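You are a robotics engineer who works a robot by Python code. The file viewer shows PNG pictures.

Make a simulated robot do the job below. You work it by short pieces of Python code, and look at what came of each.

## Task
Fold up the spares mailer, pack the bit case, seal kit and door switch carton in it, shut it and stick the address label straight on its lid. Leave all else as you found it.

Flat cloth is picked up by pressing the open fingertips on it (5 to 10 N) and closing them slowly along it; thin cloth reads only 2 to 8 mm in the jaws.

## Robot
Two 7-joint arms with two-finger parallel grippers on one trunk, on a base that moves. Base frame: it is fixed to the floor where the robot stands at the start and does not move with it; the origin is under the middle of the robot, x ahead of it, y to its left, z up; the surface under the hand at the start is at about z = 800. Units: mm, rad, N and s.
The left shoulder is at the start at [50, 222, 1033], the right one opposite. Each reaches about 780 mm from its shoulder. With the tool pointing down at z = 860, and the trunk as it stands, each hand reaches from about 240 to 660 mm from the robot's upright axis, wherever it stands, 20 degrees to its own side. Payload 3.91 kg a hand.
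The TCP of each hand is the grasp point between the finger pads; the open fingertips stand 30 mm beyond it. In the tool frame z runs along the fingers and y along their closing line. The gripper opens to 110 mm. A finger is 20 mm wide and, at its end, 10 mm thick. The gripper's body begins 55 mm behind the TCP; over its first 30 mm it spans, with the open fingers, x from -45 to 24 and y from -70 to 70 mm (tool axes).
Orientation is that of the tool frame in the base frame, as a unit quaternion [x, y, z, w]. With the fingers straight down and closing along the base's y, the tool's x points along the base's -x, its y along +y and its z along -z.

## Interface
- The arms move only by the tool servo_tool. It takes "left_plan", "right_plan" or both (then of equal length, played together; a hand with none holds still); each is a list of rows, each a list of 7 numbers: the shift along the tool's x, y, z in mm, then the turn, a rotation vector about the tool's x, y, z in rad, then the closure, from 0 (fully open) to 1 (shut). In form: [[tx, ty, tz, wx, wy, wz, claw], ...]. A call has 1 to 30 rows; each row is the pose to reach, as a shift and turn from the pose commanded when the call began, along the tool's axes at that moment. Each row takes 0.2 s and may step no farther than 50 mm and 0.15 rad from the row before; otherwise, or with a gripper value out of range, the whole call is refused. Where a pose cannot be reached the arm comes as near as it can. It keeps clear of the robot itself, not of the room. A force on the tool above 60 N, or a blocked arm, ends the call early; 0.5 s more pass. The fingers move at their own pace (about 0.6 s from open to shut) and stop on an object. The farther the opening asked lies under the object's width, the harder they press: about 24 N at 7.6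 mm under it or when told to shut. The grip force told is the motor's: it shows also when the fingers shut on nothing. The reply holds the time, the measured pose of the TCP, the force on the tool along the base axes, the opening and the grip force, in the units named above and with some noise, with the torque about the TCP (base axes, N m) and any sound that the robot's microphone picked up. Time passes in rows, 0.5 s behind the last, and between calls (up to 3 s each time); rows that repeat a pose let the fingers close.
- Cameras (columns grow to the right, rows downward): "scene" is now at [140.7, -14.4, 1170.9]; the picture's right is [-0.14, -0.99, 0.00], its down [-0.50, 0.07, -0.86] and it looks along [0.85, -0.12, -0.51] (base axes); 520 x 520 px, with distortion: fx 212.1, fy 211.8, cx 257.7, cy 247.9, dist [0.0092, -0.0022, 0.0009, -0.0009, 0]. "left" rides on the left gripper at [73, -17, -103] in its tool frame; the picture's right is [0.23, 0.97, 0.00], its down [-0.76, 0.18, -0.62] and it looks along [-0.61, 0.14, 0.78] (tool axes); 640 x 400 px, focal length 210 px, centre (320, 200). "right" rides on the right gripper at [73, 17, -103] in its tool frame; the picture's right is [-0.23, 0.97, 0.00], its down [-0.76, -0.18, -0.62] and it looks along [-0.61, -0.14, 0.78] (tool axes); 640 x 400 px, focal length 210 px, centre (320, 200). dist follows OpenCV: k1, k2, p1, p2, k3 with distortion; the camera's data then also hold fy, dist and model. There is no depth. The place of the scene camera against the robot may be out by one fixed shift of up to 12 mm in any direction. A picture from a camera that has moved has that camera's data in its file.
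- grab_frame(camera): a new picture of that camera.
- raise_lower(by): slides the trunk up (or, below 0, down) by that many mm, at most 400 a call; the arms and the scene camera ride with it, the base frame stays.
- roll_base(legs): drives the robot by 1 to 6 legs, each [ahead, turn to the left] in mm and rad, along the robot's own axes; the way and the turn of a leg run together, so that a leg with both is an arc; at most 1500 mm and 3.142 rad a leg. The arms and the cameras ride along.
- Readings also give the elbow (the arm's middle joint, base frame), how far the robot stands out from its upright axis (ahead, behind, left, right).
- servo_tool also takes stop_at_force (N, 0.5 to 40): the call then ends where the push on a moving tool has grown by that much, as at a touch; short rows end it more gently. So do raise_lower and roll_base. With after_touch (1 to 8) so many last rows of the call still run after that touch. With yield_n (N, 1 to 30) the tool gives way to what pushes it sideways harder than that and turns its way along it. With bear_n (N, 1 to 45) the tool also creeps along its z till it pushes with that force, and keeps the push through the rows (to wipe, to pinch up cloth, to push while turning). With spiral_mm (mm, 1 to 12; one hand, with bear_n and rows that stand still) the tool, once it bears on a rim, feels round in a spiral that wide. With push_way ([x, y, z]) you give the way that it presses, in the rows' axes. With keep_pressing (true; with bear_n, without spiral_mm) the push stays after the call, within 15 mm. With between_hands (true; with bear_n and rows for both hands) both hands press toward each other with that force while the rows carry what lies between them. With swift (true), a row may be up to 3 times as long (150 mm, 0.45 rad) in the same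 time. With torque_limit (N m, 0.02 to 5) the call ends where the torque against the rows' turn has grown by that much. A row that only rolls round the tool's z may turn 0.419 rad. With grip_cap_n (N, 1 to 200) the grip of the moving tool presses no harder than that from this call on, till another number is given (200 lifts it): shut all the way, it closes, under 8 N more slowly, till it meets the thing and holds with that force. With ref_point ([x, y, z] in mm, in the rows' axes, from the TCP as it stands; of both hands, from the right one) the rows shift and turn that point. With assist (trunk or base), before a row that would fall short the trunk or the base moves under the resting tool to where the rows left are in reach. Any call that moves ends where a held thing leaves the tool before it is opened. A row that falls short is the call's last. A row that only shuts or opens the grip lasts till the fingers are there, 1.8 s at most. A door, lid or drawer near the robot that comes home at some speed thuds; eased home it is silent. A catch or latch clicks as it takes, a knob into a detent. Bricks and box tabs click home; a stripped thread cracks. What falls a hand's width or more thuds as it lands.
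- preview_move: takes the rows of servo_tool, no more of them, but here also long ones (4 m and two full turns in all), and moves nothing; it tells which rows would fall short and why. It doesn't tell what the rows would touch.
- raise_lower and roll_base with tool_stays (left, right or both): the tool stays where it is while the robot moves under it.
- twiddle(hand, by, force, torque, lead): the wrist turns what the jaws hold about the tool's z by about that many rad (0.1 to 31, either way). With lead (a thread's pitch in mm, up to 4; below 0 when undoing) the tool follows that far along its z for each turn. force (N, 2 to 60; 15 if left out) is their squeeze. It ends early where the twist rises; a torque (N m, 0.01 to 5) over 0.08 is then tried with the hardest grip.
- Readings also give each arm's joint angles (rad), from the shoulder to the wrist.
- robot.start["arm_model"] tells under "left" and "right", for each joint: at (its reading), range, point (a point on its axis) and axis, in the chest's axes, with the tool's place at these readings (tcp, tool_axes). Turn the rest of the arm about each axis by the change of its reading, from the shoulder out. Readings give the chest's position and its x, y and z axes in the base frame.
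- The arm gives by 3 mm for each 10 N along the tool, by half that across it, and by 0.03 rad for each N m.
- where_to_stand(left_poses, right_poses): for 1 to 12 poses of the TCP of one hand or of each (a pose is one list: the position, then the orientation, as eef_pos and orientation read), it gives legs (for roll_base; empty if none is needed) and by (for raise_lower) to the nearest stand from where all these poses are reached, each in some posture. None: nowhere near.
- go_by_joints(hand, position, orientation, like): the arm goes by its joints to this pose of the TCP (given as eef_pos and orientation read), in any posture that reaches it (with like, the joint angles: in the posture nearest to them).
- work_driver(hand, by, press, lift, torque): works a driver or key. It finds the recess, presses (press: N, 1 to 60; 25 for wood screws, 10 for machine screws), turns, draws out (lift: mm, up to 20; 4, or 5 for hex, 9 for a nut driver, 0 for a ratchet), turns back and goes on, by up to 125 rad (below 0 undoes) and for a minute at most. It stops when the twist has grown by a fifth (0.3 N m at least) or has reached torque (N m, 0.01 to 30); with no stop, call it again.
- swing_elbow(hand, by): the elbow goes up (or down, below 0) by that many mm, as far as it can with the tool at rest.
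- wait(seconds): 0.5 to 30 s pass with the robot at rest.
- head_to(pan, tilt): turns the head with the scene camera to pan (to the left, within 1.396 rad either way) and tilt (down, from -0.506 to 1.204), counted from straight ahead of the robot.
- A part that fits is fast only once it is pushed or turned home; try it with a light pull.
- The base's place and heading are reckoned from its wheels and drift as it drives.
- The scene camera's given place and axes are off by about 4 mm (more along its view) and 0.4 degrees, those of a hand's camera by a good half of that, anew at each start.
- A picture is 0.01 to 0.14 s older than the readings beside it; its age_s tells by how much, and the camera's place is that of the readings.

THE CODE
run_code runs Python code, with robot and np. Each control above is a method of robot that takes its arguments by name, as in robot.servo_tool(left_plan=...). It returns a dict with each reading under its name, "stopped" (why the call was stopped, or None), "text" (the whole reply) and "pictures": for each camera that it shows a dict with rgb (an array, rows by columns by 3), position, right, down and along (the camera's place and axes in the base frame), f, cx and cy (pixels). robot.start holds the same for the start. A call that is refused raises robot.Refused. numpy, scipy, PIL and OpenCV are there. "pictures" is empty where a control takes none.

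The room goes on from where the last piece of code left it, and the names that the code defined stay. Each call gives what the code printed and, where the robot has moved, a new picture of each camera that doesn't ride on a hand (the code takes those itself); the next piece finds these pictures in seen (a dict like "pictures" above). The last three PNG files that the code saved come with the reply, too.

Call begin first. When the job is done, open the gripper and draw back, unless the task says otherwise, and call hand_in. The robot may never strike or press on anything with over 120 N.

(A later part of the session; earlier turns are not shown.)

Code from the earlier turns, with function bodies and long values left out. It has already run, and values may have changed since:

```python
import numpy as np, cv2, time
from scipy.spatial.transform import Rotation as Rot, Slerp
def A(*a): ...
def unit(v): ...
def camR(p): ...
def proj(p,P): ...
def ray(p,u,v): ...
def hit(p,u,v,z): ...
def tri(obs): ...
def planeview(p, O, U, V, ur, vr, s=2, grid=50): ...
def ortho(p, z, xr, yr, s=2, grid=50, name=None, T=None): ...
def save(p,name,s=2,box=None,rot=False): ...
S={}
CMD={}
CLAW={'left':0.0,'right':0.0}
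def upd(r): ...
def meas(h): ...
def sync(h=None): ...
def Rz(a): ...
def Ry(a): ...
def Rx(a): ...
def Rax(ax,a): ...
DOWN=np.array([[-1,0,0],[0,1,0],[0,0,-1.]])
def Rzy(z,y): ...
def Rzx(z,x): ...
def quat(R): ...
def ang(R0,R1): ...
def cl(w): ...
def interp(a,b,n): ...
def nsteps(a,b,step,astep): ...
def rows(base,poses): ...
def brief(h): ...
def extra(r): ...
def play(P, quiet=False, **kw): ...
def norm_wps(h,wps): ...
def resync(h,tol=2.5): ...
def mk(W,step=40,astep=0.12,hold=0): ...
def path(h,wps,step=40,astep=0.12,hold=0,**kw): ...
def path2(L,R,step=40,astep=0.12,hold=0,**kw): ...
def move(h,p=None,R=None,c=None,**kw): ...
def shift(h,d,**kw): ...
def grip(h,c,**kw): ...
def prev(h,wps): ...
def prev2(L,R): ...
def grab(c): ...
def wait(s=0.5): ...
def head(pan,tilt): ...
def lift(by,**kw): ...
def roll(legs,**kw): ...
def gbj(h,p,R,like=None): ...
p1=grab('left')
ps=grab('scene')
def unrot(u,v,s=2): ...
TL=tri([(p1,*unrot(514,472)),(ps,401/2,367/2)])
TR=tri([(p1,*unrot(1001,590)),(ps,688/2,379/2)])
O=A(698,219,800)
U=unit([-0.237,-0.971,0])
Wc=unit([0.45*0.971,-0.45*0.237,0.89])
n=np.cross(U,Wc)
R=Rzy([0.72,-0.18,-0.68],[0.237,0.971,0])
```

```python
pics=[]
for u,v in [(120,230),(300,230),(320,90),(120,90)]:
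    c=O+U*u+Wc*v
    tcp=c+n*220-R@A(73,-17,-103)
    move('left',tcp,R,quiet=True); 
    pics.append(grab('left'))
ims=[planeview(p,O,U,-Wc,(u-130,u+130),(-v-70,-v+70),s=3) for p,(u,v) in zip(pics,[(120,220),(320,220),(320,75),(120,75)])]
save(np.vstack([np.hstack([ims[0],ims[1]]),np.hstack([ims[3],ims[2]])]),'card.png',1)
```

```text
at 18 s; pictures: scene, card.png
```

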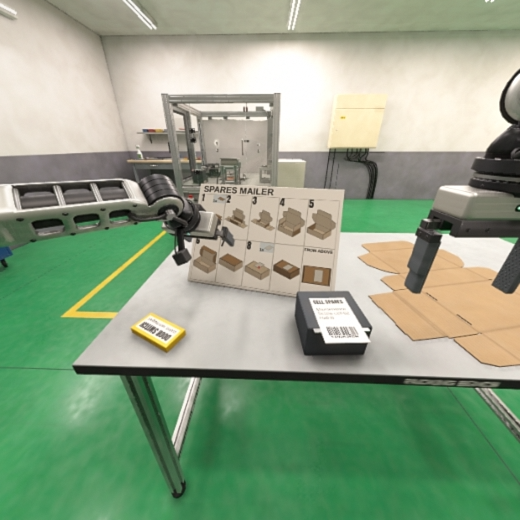

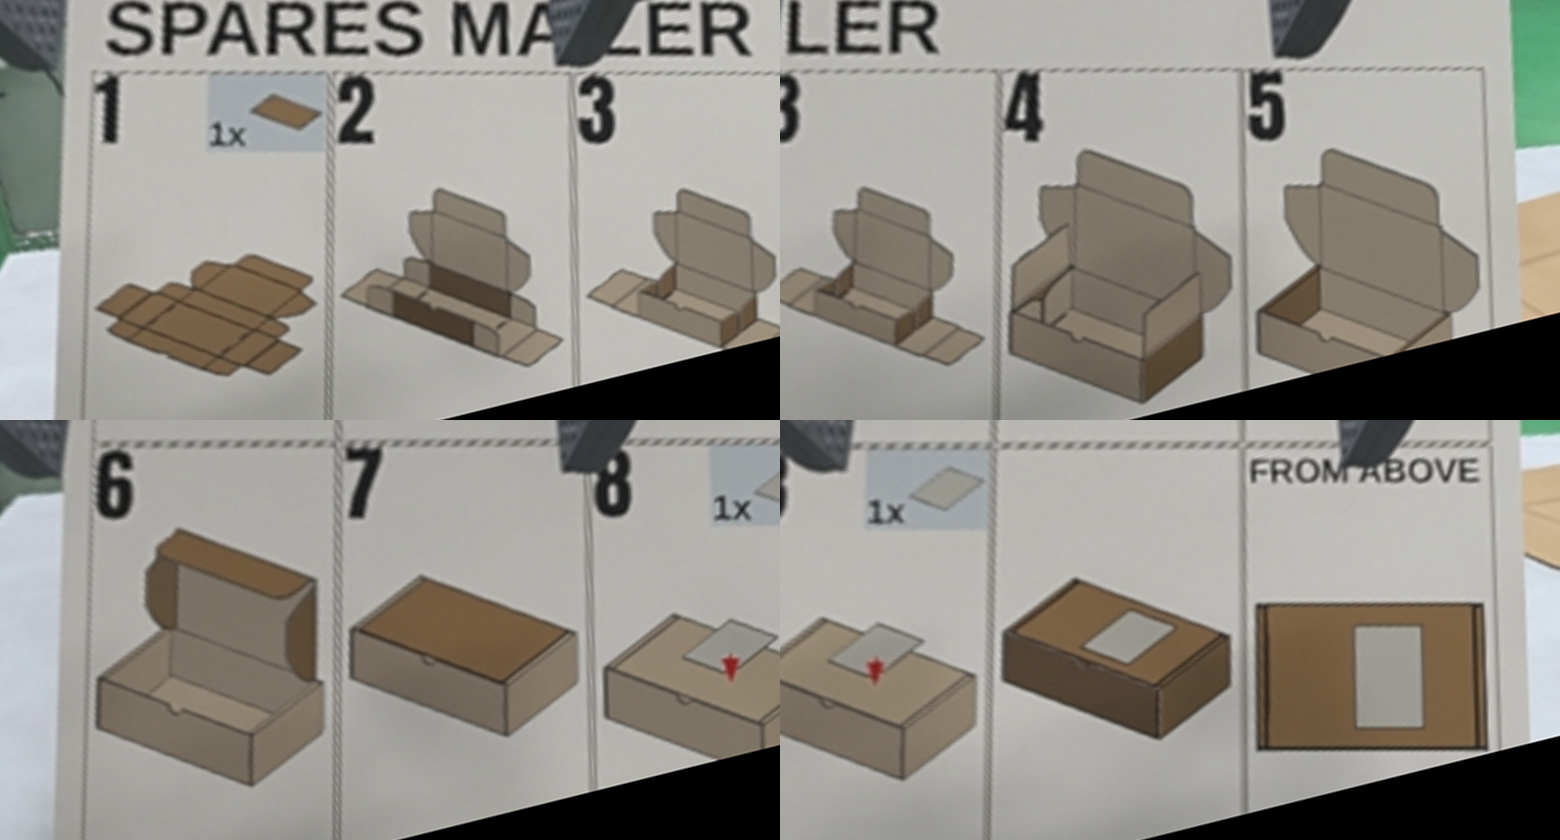

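```python
R2=Rzy([0.75,0,-0.66],[0,1,0])
print(prev('left',[([560,140,1100],R2),([680,140,1300],R2)]))
path('left',[([560,140,1100],R2),([680,140,1300],R2)])
lift(180)
p=grab('left'); save(p,'a.png',2,rot=True)
```

```text
left hand would fall short: row 2 (row 2: the arm is stretched; short by 45.0 mm and 0.0 rad; the last pose is in reach with the trunk moved by 200.0 mm; with assist the robot looks for a place from which the rows are in reach)
  >> left hand out of reach, approached as far as the arm can: row 10 (row 10: the arm is stretched; short by 9.0 mm and 0.0 rad) | left joints allow a turn about the tool's z of: [0.0, -5.934]
L p=[ 654.6  142.4 1260. ] err=[-25.4   2.4 -40. ] aerr=0.004 F=[-0.2, 0.6, -0.3] T=[0.02, -0.03, 0.01] w=109.9 g=0.0
 None [-0.2, 0.4, 1211.9]
at 23 s; pictures: scene, a.png
```

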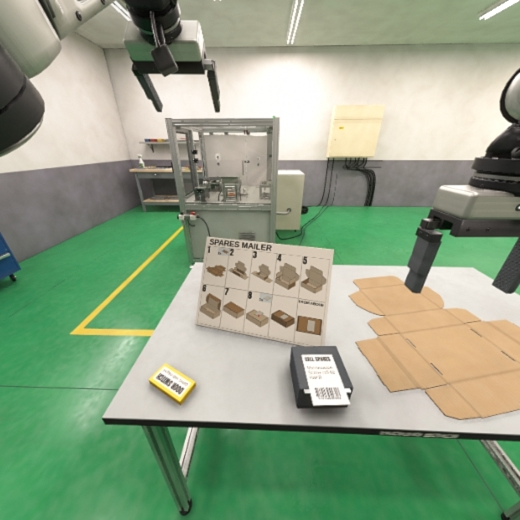

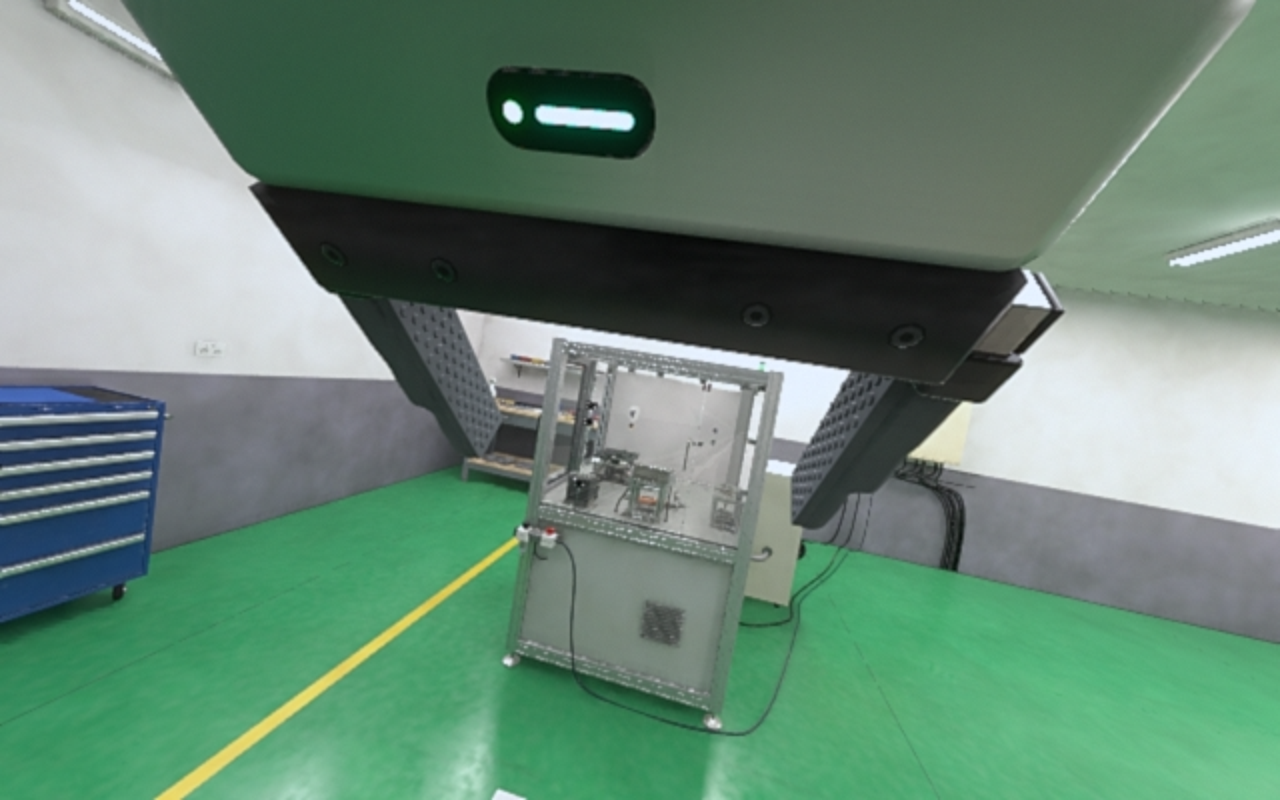

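```python
move('left',[420,200,1230],DOWN)
R3=Rzx([0.6,0.45,-0.65],[0,0,-1])
print(prev('right',[([690,-400,1130],R3)]))
```

```text
>> left joints allow a turn about the tool's z of: [0.873, -5.585]
L p=[ 419.9  199.  1230.7] err=[-0.1 -1.   0.7] aerr=0.004 F=[0.7, 0.7, 1.4] T=[-0.01, -0.01, -0.01] w=109.9 g=0.1
right hand would fall short: row 1 (row 1: joint 1, 7 at its end (1 is at the shoulder); short by 176.0 mm and 0.541 rad; no clear posture reaches the last pose from here; it does with the base 100.0 mm ahead and 0.0 to the left; it does with the tool turned by [-0.279, -0.209, -0.401] rad about the base axes; with assist the robot looks for a place from which the rows are in reach)
at 26 s; pictures: scene
```

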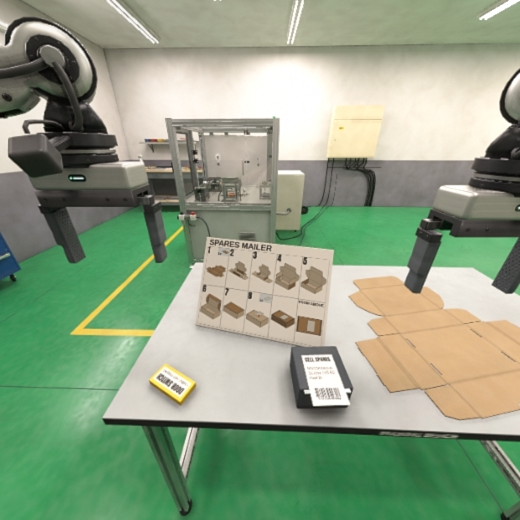

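```python
LIB3 = r'''
AM=robot.start['arm_model']
from scipy.optimize import least_squares
def rod(a,t):
    K=np.array([[0,-a[2],a[1]],[a[2],0,-a[0]],[-a[1],a[0],0]]); return np.eye(3)+np.sin(t)*K+(1-np.cos(t))*K@K
ARM={h:dict(at=A(m['at']),rng=A(m['range']),pt=A(m['point']),ax=np.array([unit(a) for a in m['axis']]),tcp=A(m['tcp']),R=A(m['tool_axes']).T) for h,m in AM.items()}
for h in ARM:
    u,_,vt=np.linalg.svd(ARM[h]['R']); ARM[h]['R']=u@vt
def fk(h,q):
    m=ARM[h]; R=np.eye(3); t=np.zeros(3); pts=[]; axs=[]
    for i in range(7):
        pts.append(R@m['pt'][i]+t); axs.append(R@m['ax'][i])
        Ri=rod(m['ax'][i],q[i]-m['at'][i]); ti=m['pt'][i]-Ri@m['pt'][i]
        t=R@ti+t; R=R@Ri
    return R@m['tcp']+t,R@m['R'],np.array(pts),np.array(axs)
def chest(): return A(S['chest position']),A(S['chest axes']).T
def ik(h,p,R,q0,ch=None,iters=60,margin=0.03):
    cp,cR=ch if ch is not None else chest()
    p=cR.T@(A(p)-cp); R=cR.T@R
    m=ARM[h]; lo=m['rng'][:,0]+margin; hi=m['rng'][:,1]-margin; q=np.clip(A(q0),lo,hi)
    for it in range(iters):
        t,Rt,pts,axs=fk(h,q)
        e=np.r_[(p-t)/300,Rot.from_matrix(R@Rt.T).as_rotvec()]
        if np.linalg.norm(e)<5e-4: break
        J=np.vstack([np.cross(axs,t-pts).T/300,axs.T])
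        free=np.ones(7,bool)
        for k in range(3):
            Jf=J*free
            dq=Jf.T@np.linalg.solve(Jf@Jf.T+0.002*np.eye(6),e)
            bad=free&(((q<=lo+1e-6)&(dq<0))|((q>=hi-1e-6)&(dq>0)))
            if not bad.any(): break
            free&=~bad
        s=np.abs(dq).max()
        if s>0.4: dq*=0.4/s
        q=np.clip(q+dq,lo,hi)
    return q,np.linalg.norm(e),(cR@pts.T).T+cp
def iks(h,p,R,ch=None,n=30,seed=0):
    rg=np.random.default_rng(seed); m=ARM[h]; out=[]
    for i in range(n):
        q,e,pts=ik(h,p,R,rg.uniform(m['rng'][:,0],m['rng'][:,1]),ch)
        if e<2e-3:
            mg=np.minimum(q-m['rng'][:,0],m['rng'][:,1]-q).min(); out.append((mg,q,pts))
    out.sort(key=lambda x:-x[0]); return out
def J(h): return A(S[h+'_joint angles'])
'''
open('lib3.py','w').write(LIB3); exec(LIB3)
for h in ['left','right']:
    t,R,pts,_=fk(h,J(h)); cp,cR=chest(); print(cR@t+cp,meas(h)[0],ang(cR@R,meas(h)[1]),J(h),cR@pts[3]+cp,S[h+'_elbow'])
t0=time.time()
for mg,q,pts in iks('right',[450,-250,1050],DOWN)[:12]: print(round(mg,2),q,pts[3])
print(time.time()-t0)
```

```text
[ 418.753  198.439 1231.952] [ 419.9  199.  1230.7] 0.0027862162366140745 [ 2.152  0.757 -1.665  1.667 -1.115  1.831 -2.19 ] [ 243.684  412.593 1339.397] [240.9, 410.0, 1336.8]
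[ 379.691 -269.833 1209.084] [ 377.8 -269.6 1205.8] 0.003738836138002928 [-0.326  2.356  0.576  1.869 -0.834  1.464 -2.524] [ 136.167 -424.619 1415.966] [135.4, -426.4, 1412.9]
0.29 [ 1.459  0.926 -1.341  1.772  1.532 -1.722  0.836] [ 244.158 -447.994 1197.537]
0.2 [ 1.327  0.899 -1.164  1.772  1.462 -1.809  0.829] [ 245.993 -443.386 1174.158]
0.14 [ 1.25   0.875 -1.059  1.772 -1.725  1.864 -2.32 ] [ 247.202 -439.15  1159.666]
0.06 [-0.79   2.507  0.535  1.772  2.154 -1.044  0.647] [ 237.019 -390.143 1375.43 ]
0.03 [ 1.115  0.812 -0.865  1.772  1.32  -1.975  0.797] [ 249.823 -427.47  1131.443]
0.03 [-0.77   2.535  0.496  1.772  2.192 -1.016  0.625] [ 237.067 -383.625 1381.937]
0.03 [-0.77   2.535  0.496  1.772 -0.95   1.015 -2.517] [ 237.043 -383.589 1381.998]
0.03 [ 1.113  0.811 -0.861  1.772 -1.824  1.977 -2.345] [ 249.846 -427.2   1130.832]
0.03 [-1.122  2.267  1.057  1.772  1.821 -1.364  0.798] [ 238.674 -439.048 1294.429]
1.1772871017456055
at 26 s; pictures: none, as the robot has not moved
```

```python
out=None
fl=[]
for pan,tilt in [(-1.39,0.9),(0,1.2),(1.39,0.9)]:
    head(pan,tilt); p=grab('scene'); fl.append(p)
save(np.hstack([p['rgb'] for p in fl]),'a.png',1)
ims=[ortho(p,0,(-1200,1300),(-1500,1000),s=0.22,grid=250) for p in fl]
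save(np.hstack(ims),'b.png',1)
print(S['stands out'])
```

```text
[467.0, 293.0, 476.0, 500.0]
at 32 s; pictures: scene, a.png, b.png
```

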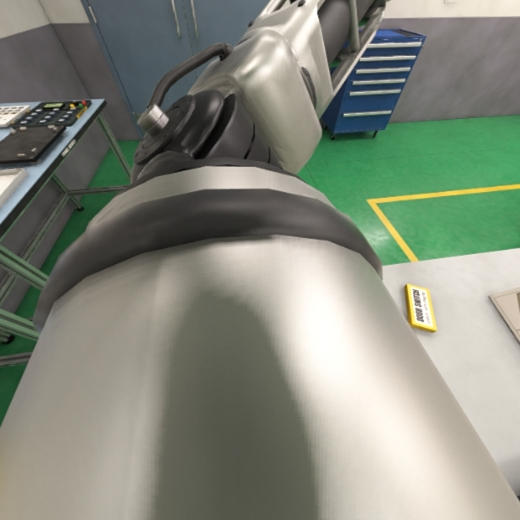

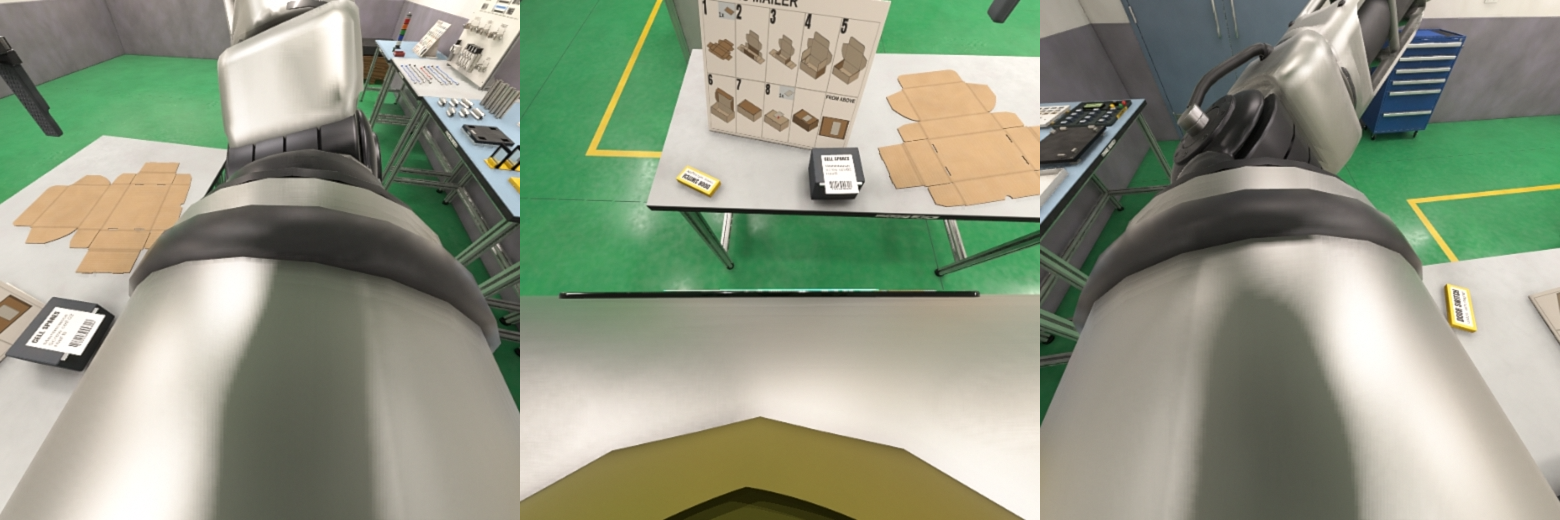

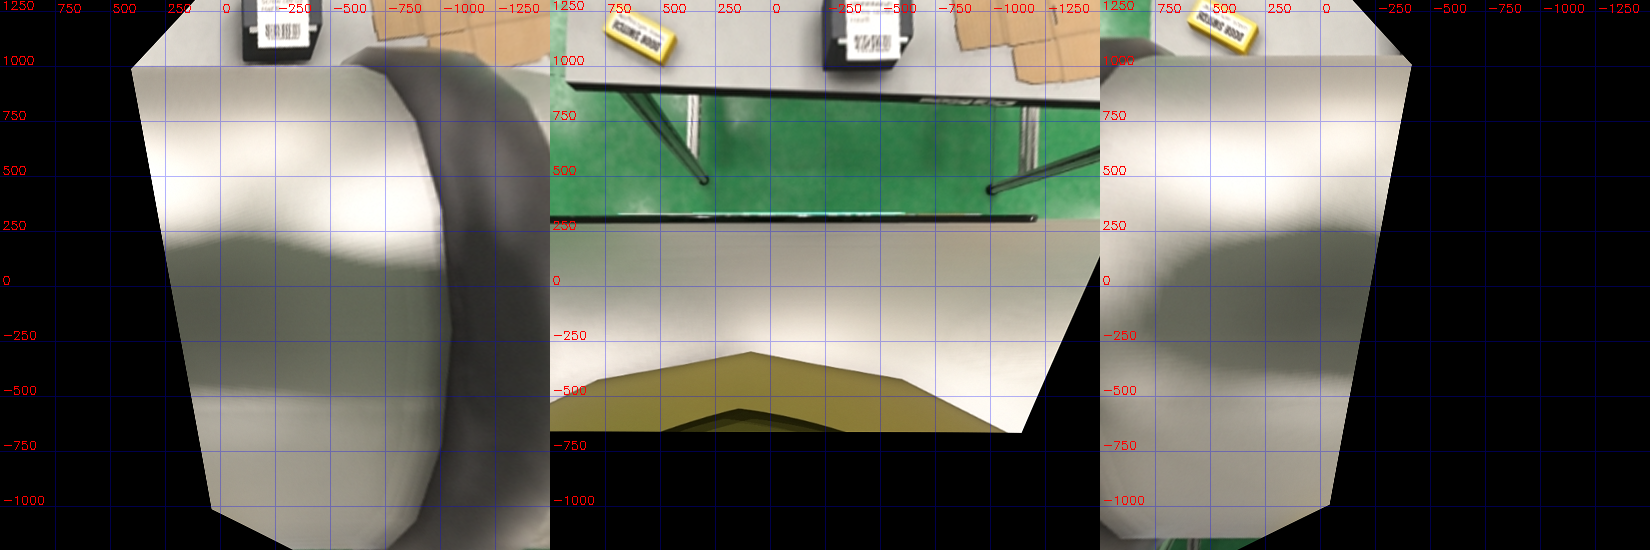

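```python
print(hit(fl[0],450,160,800),hit(fl[0],500,215,800),hit(fl[2],105,100,800),hit(fl[2],30,195,800))
sol=iks('right',[400,-230,1230],DOWN)
for mg,q,pts in sol[:12]: print(round(mg,2),q,pts[3])
sol=iks('left',[400,230,1230],DOWN)
for mg,q,pts in sol[:12]: print(round(mg,2),q,pts[3])
```

```text
[ -646.328 -1152.31    800.   ] [-682.546 -785.039  800.   ] [-658.004 1938.982  800.   ] [-677.987  896.026  800.   ]
0.25 [ 2.342  0.853 -1.891  1.752 -1.037  1.757 -2.273] [ 205.289 -433.547 1356.618]
0.11 [ 2.108  0.878 -1.579  1.752  1.997 -1.898  0.944] [ 226.848 -438.13  1319.732]
0.07 [ 2.04   0.876 -1.49   1.752  1.967 -1.939  0.963] [ 233.016 -437.848 1309.239]
0.06 [-0.396  2.502  0.655  1.753  2.4   -1.465  0.633] [ 159.886 -389.645 1435.654]
0.04 [ 1.987  0.873 -1.419  1.753  1.944 -1.971  0.977] [ 237.839 -437.188 1300.94 ]
0.03 [ 1.981  0.872 -1.41   1.752 -1.2    1.976 -2.162] [ 238.458 -437.039 1299.958]
0.03 [ 1.978  0.872 -1.407  1.752 -1.201  1.977 -2.162] [ 238.687 -436.978 1299.604]
0.03 [-1.122  2.266  1.68   1.752  1.958 -1.952  0.968] [ 234.929 -437.623 1305.988]
0.03 [-0.366  2.536  0.602  1.752  2.438 -1.437  0.601] [ 155.662 -382.028 1443.234]
0.25 [ 2.345  0.85  -1.895  1.753 -1.034  1.754 -2.272] [ 205.333  433.823 1357.375]
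0.11 [ 2.103  0.876 -1.573  1.752  1.995 -1.9    0.947] [ 227.731  438.477 1319.208]
0.07 [ 2.04   0.874 -1.489  1.752  1.968 -1.939  0.965] [ 233.498  438.188 1309.394]
0.06 [-0.398  2.503  0.659  1.752  2.4   -1.466  0.636] [ 160.419  390.289 1435.524]
0.04 [ 1.986  0.87  -1.418  1.752  1.944 -1.972  0.98 ] [ 238.392  437.509 1300.968]
0.03 [ 1.979  0.87  -1.409  1.753 -1.2    1.975 -2.16 ] [ 238.992  437.415 1299.884]
0.03 [ 1.977  0.87  -1.406  1.752 -1.201  1.977 -2.159] [ 239.242  437.348 1299.497]
0.03 [-1.122  2.268  1.68   1.752  1.959 -1.951  0.97 ] [ 235.362  437.97  1306.229]
0.03 [-0.369  2.536  0.606  1.752  2.437 -1.438  0.604] [ 156.155  382.749 1443.077]
at 32 s; pictures: none, as the robot has not moved
```

```python
head(0,0.6)
try:
    gbj('right',[400,-230,1230],DOWN,like=[2.2,0.85,-1.7,1.75,-1.1,1.8,-2.2])
except robot.Refused as e: print('ref',e)
print(S['stands out'])
```

```text
None
R p=[ 400.6 -230.5 1229.7] err=[ 0.6 -0.5 -0.3] aerr=0.005 F=[0.2, 1.5, 0.1] T=[0.02, 0.03, -0.02] w=110.2 g=0.1 [2.154, 0.873, -1.634, 1.742, -1.122, 1.876, -2.213]
[467.0, 293.0, 476.0, 501.0]
at 39 s; pictures: scene
```

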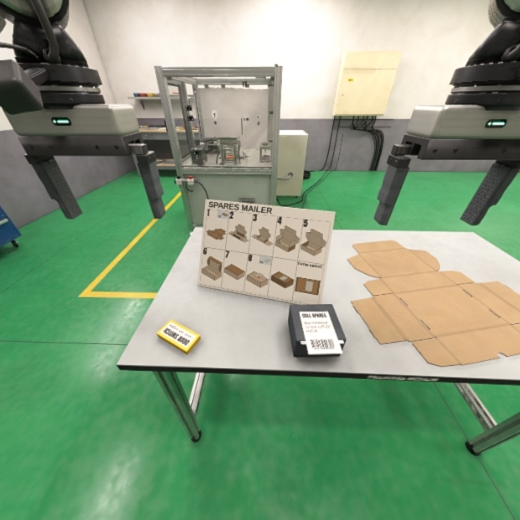

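```python
p_start=grab('scene')
roll([[0,-1.571],[620,0]])
head(1.2,0.5); pa=grab('scene'); save(pa,'a.png',2)
roll([[0,1.54]])
head(0.3,0.6); pb=grab('scene'); save(pb,'b.png',2)
```

```text
None [32.4, -605.0, -1.509]
 None [29.8, -607.3, -0.008]
at 54 s; pictures: scene, a.png, b.png
```

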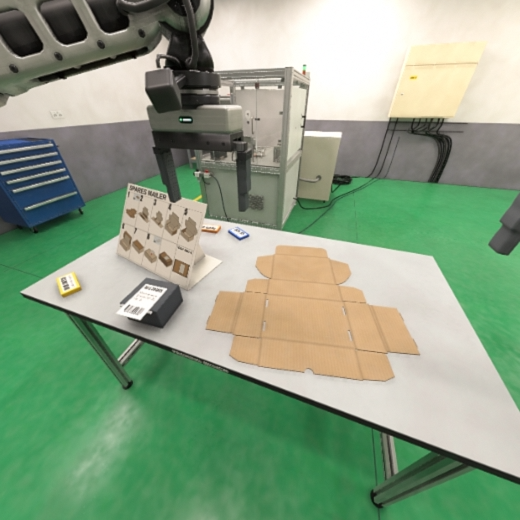

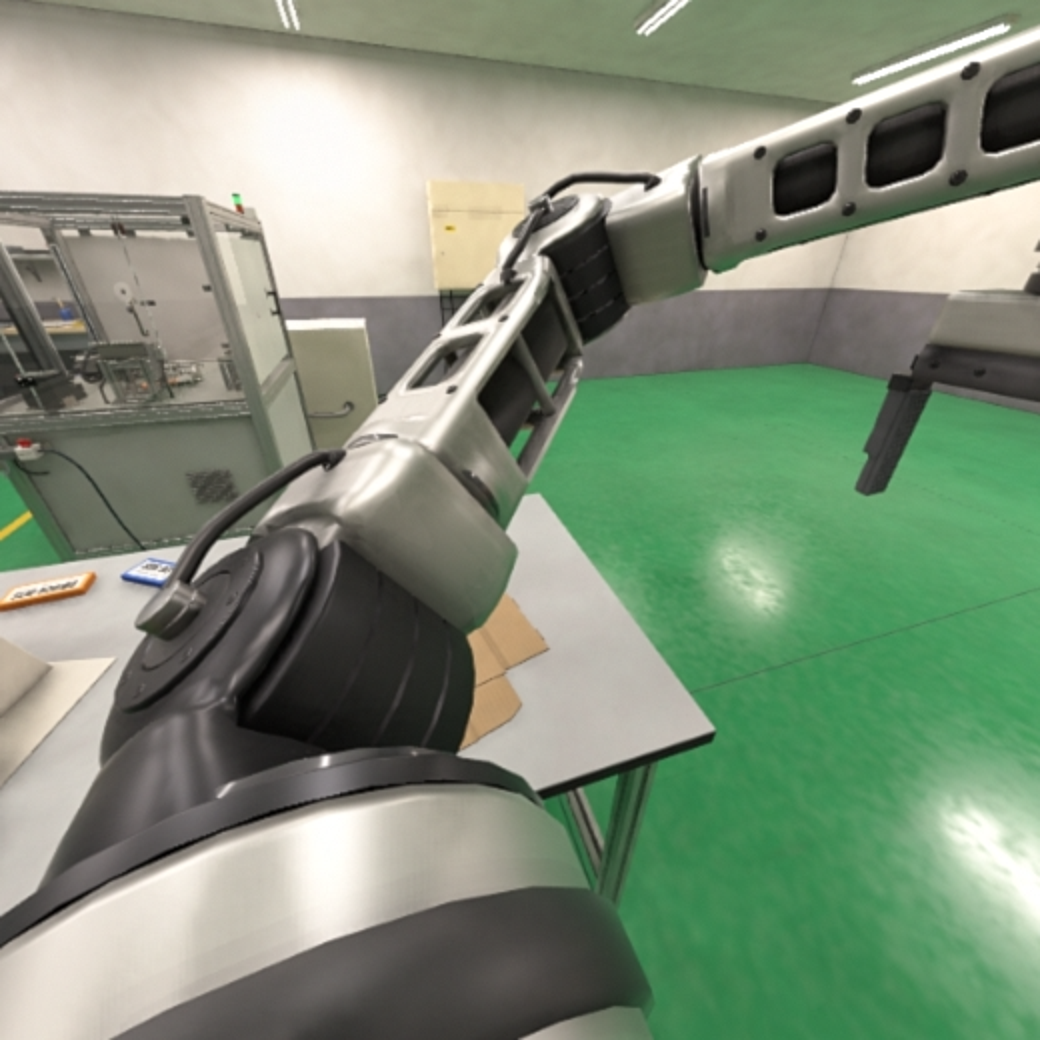

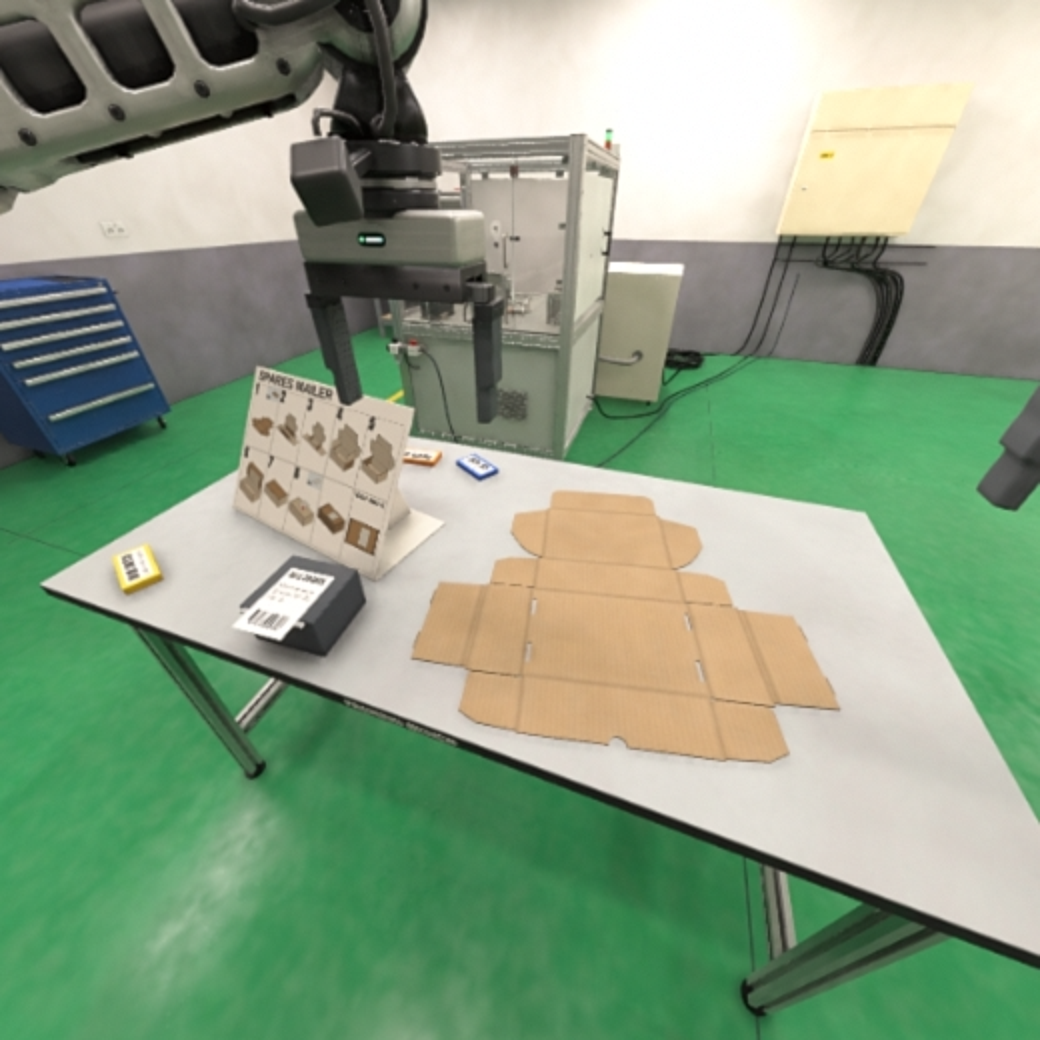

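```python
head(0.0,0.75); pb=grab('scene')
ortho(pb,800,(300,1250),(-1150,450),s=1,grid=100,name='a.png')
ortho(pb,802,(360,1060),(-950,-250),s=1.6,grid=50,name='b.png')
```

```text
at 55 s; pictures: scene, a.png, b.png
```

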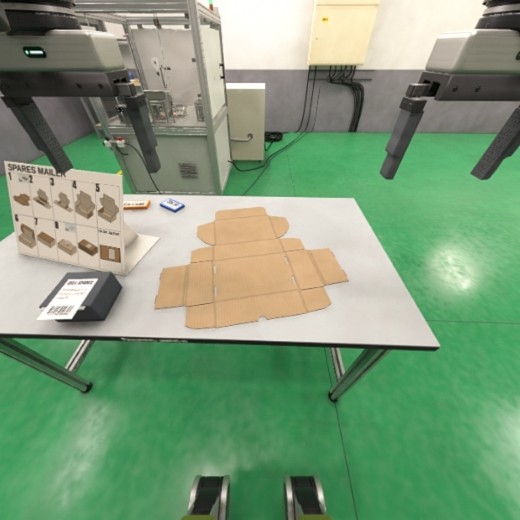

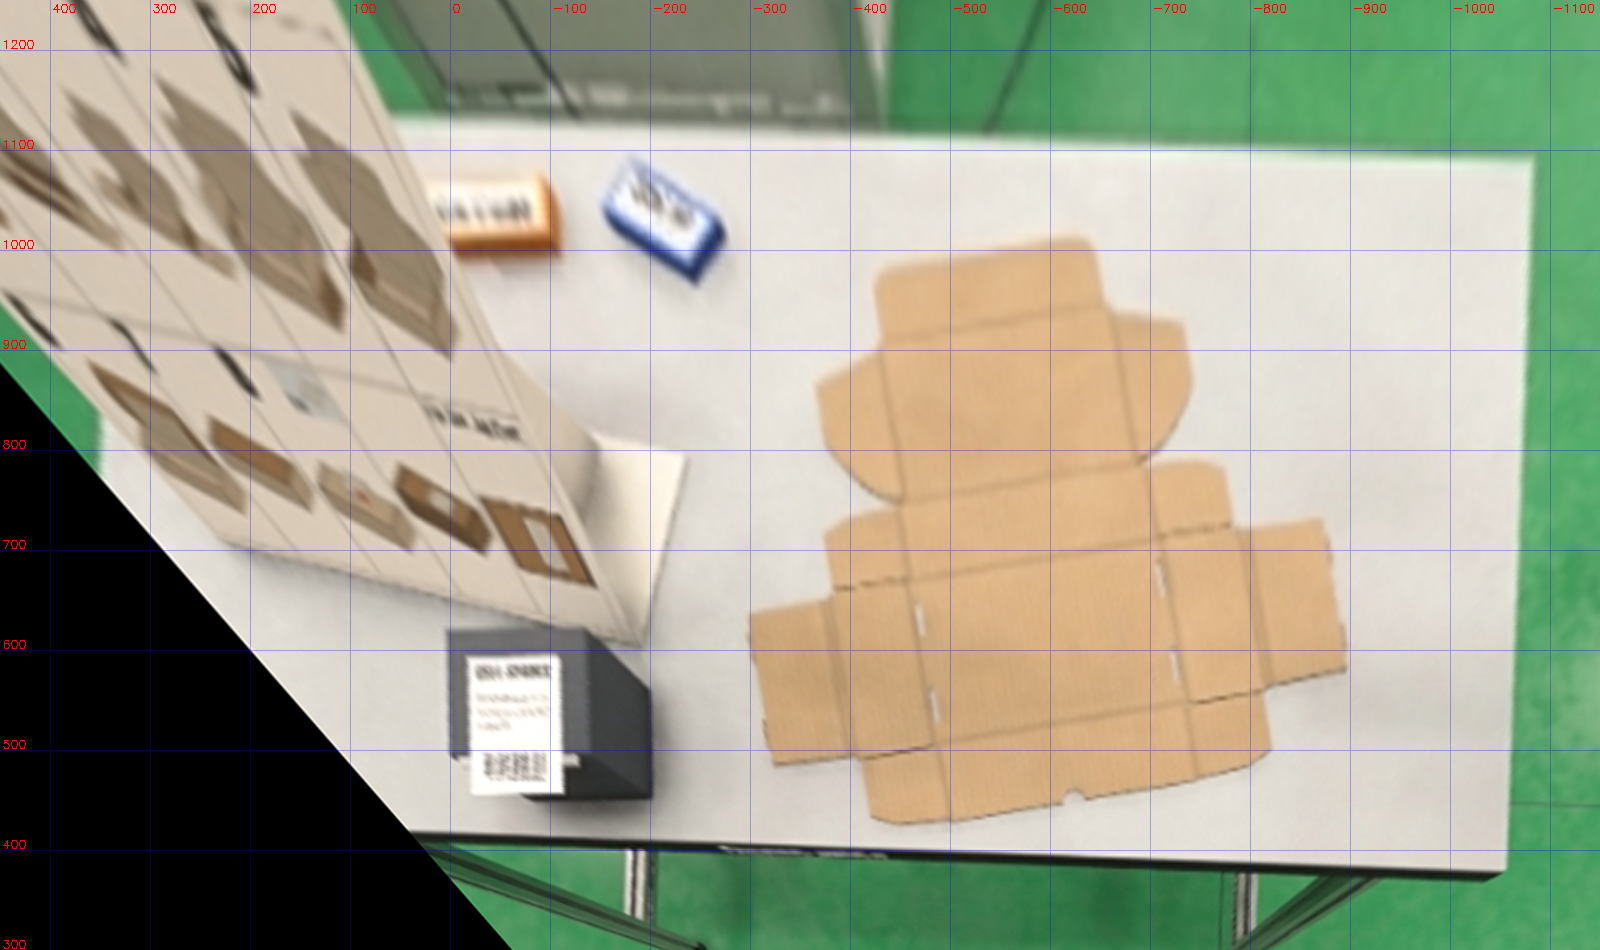

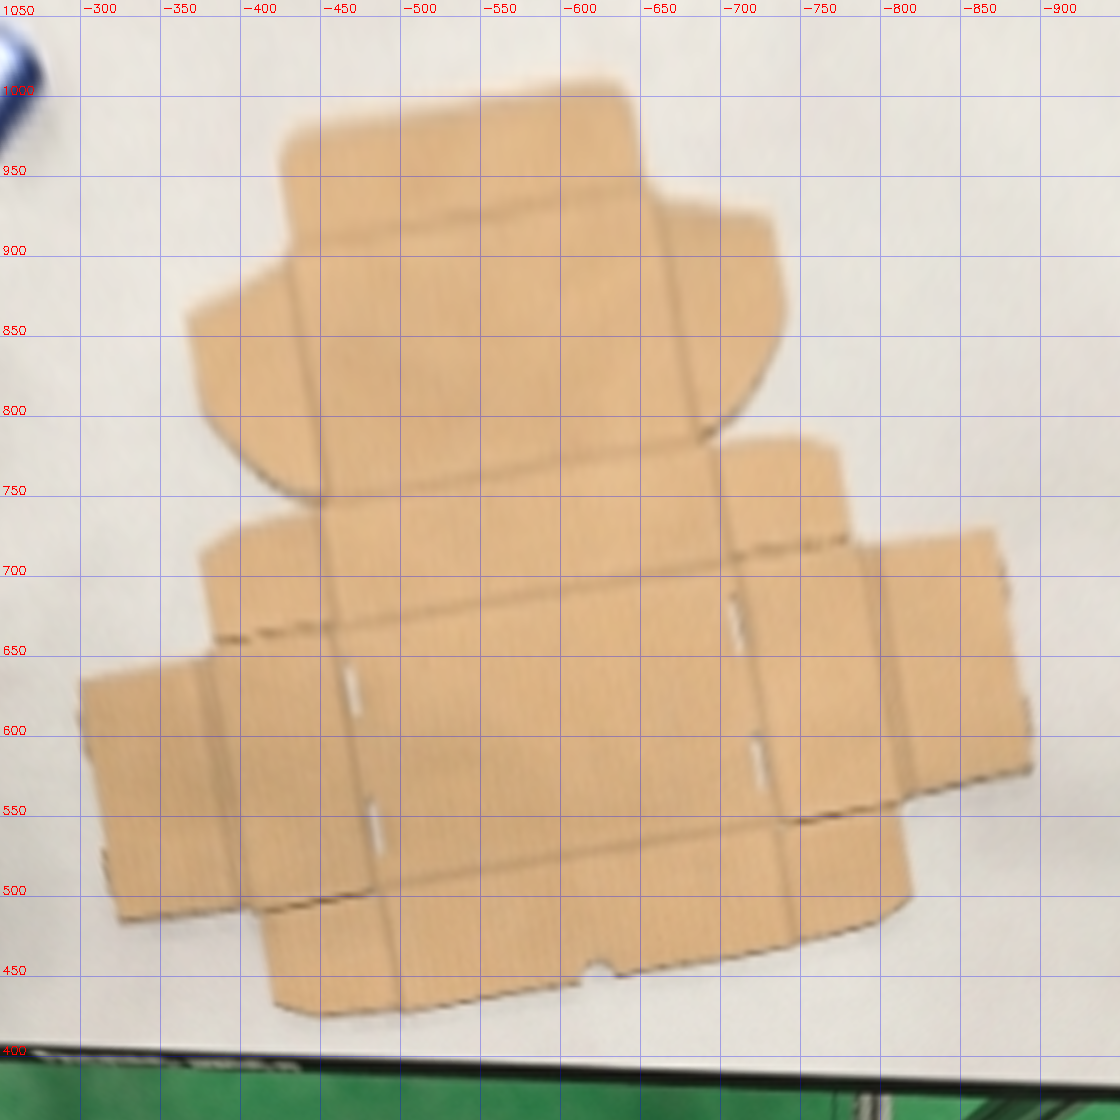

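```python
def F(h): return A(S[h+'_contact_force'])
def tip(h,L=30): p,R=meas(h); return p+R[:,2]*L
def touch(h,d,f=3,step=4,**kw):
    r=move(h,CMD[h][0]+A(d),step=step,stop_at_force=f,**kw); return r
path2([([470,-420,1150],DOWN,1)],[([470,-800,1150],DOWN,1)])
lift(-90)
move('right',[470,-900,870],DOWN)
touch('right',[0,0,-60],3)
wait(1); print(brief('right'),tip('right'))
```

```text
>> left joints allow a turn about the tool's z of: [0.873, -5.411] | right joints allow a turn about the tool's z of: [5.411, -0.873]
L p=[ 470.  -421.2 1152. ] err=[ 0.  -1.2  2. ] aerr=0.007 F=[0.4, -0.5, -0.3] T=[-0.01, 0.0, 0.03] w=0.1 g=15.7
R p=[ 469.1 -800.3 1153.8] err=[-0.9 -0.3  3.8] aerr=0.006 F=[0.3, 0.2, 0.6] T=[0.03, -0.02, 0.01] w=0.0 g=18.7
 None [32.9, -609.0, 1123.1]
  >> right joints allow a turn about the tool's z of: [5.411, -0.524]
R p=[ 469.4 -900.   868.6] err=[-0.6  0.  -1.4] aerr=0.004 F=[0.5, 0.3, 0.7] T=[0.03, 0.01, 0.0] w=0.0 g=19.0
  >> right joints allow a turn about the tool's z of: [5.411, -0.524] | stopped in row 12 (right hand): the force on the tool changed by as much as was asked; the commanded pose now lies on the row's line, as far along as the tool got
  STOPPED: stopped in row 12 (right hand): the force on the tool changed by as much as was asked; the commanded pose now lies on the row's line, as far along as the tool got
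R p=[ 468.2 -899.4  831.4] err=[0. 0. 0.] aerr=0.000 F=[-0.4, -0.6, 0.7] T=[0.0, -0.02, -0.02] w=0.0 g=18.8
R p=[ 468.2 -899.2  831.4] err=[0.  0.2 0. ] aerr=0.000 F=[-0.1, -0.5, -0.6] T=[0.03, 0.01, -0.02] w=0.0 g=19.0 [ 468.2 -899.2  801.4]
at 63 s; pictures: scene
```

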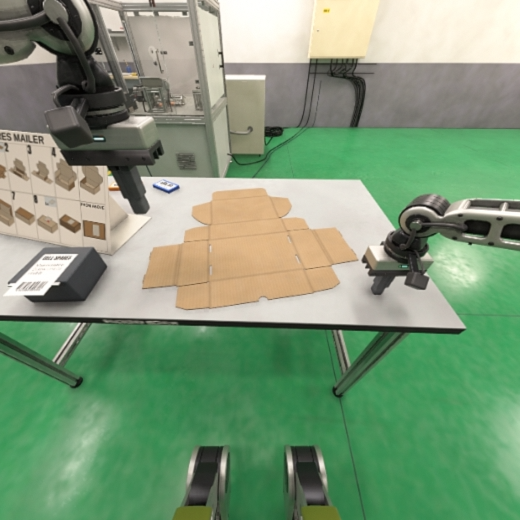

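```python
def probe(h,d,n,fmax=6):
    out=[]
    for i in range(n):
        p,R=CMD[h]; play({h:[(p+A(d),R,CLAW[h])]*3},quiet=True)
        out.append(np.r_[CMD[h][0],meas(h)[0],F(h)]); print(np.round(out[-1],1))
        if np.linalg.norm(F(h))>fmax: break
    return out
probe('right',[0,0,-0.7],8)
shift('right',[0,0,25],quiet=True)
move('right',[560,-690,856],quiet=True); move('right',[560,-690,836],quiet=True)
probe('right',[0,0,-0.7],12)
shift('right',[0,0,60])
```

```text
[ 468.2 -899.4  830.7  469.1 -900.2  830.4   -0.8   -0.2    2.3]
[ 468.2 -899.4  830.   469.  -900.1  830.4   -1.5   -0.9    4.7]
[ 468.2 -899.4  829.3  469.  -900.1  830.4   -2.1   -1.6    6.7]
[ 560.  -690.   835.3  559.3 -689.2  832.8   -0.6    0.2    0.8]
[ 560.  -690.   834.6  559.3 -688.6  832.8    0.6   -1.8    2.2]
[ 560.  -690.   833.9  559.3 -688.6  832.8   -0.2   -1.3    2.1]
[ 560.  -690.   833.2  559.1 -688.5  833.4   -1.9   -0.3    4.4]
[ 560.  -690.   832.5  559.1 -688.5  833.4   -1.1    0.1    3.9]
[ 560.  -690.   831.8  559.1 -688.5  833.4   -1.3   -0.6    4.6]
[ 560.  -690.   831.1  559.1 -688.5  833.4   -0.6   -0.5    5.8]
[ 560.  -690.   830.4  559.1 -688.6  833.3   -1.2    0.2    7.7]
  >> right joints allow a turn about the tool's z of: [5.236, -0.698]
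R p=[ 559.4 -690.   889. ] err=[-0.6  0.  -1.4] aerr=0.002 F=[0.2, 0.0, 0.3] T=[0.03, 0.02, 0.01] w=0.0 g=18.1
at 74 s; pictures: scene
```

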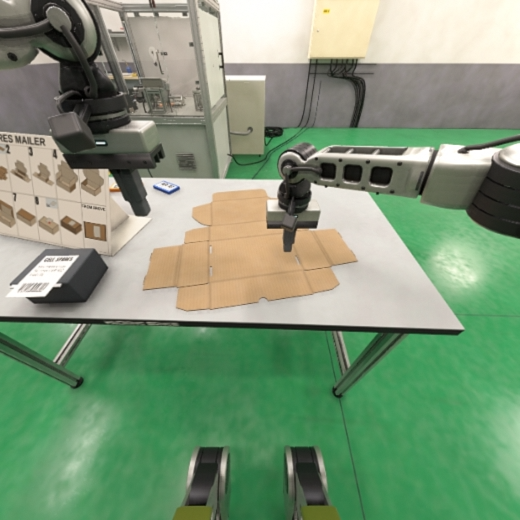

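```python
ZT=800.4
Rv=Rzy([-0.15,0,-1],[0,1,0])
print(prev2([([560,-450,990],Rv,0)],[([600,-750,990],Rv,0)]))
path2([([560,-450,990],Rv,0)],[([600,-750,990],Rv,0)],hold=2)
pl=grab('left'); pr=grab('right')
save(pl,'a.png',2,rot=True); save(pr,'b.png',2,rot=True)
a=ortho(pl,803.4,(400,800),(-620,-280),s=2.3); b=ortho(pr,803.4,(400,800),(-920,-580),s=2.3)
save(np.hstack([a,b]),'c.png',1)
```

```text
every row is in reach
  >> left joints allow a turn about the tool's z of: [0.524, -5.585] | right joints allow a turn about the tool's z of: [5.76, -0.349]
L p=[ 560.3 -447.2  988.4] err=[ 0.3  2.8 -1.6] aerr=0.006 F=[-0.2, 0.1, -0.8] T=[-0.04, -0.01, 0.0] w=110.1 g=0.0
R p=[ 598.4 -750.5  988.9] err=[-1.6 -0.5 -1.1] aerr=0.008 F=[-0.6, -1.0, -0.8] T=[0.01, -0.03, -0.01] w=109.7 g=0.0
at 76 s; pictures: scene, a.png, b.png, c.png
```

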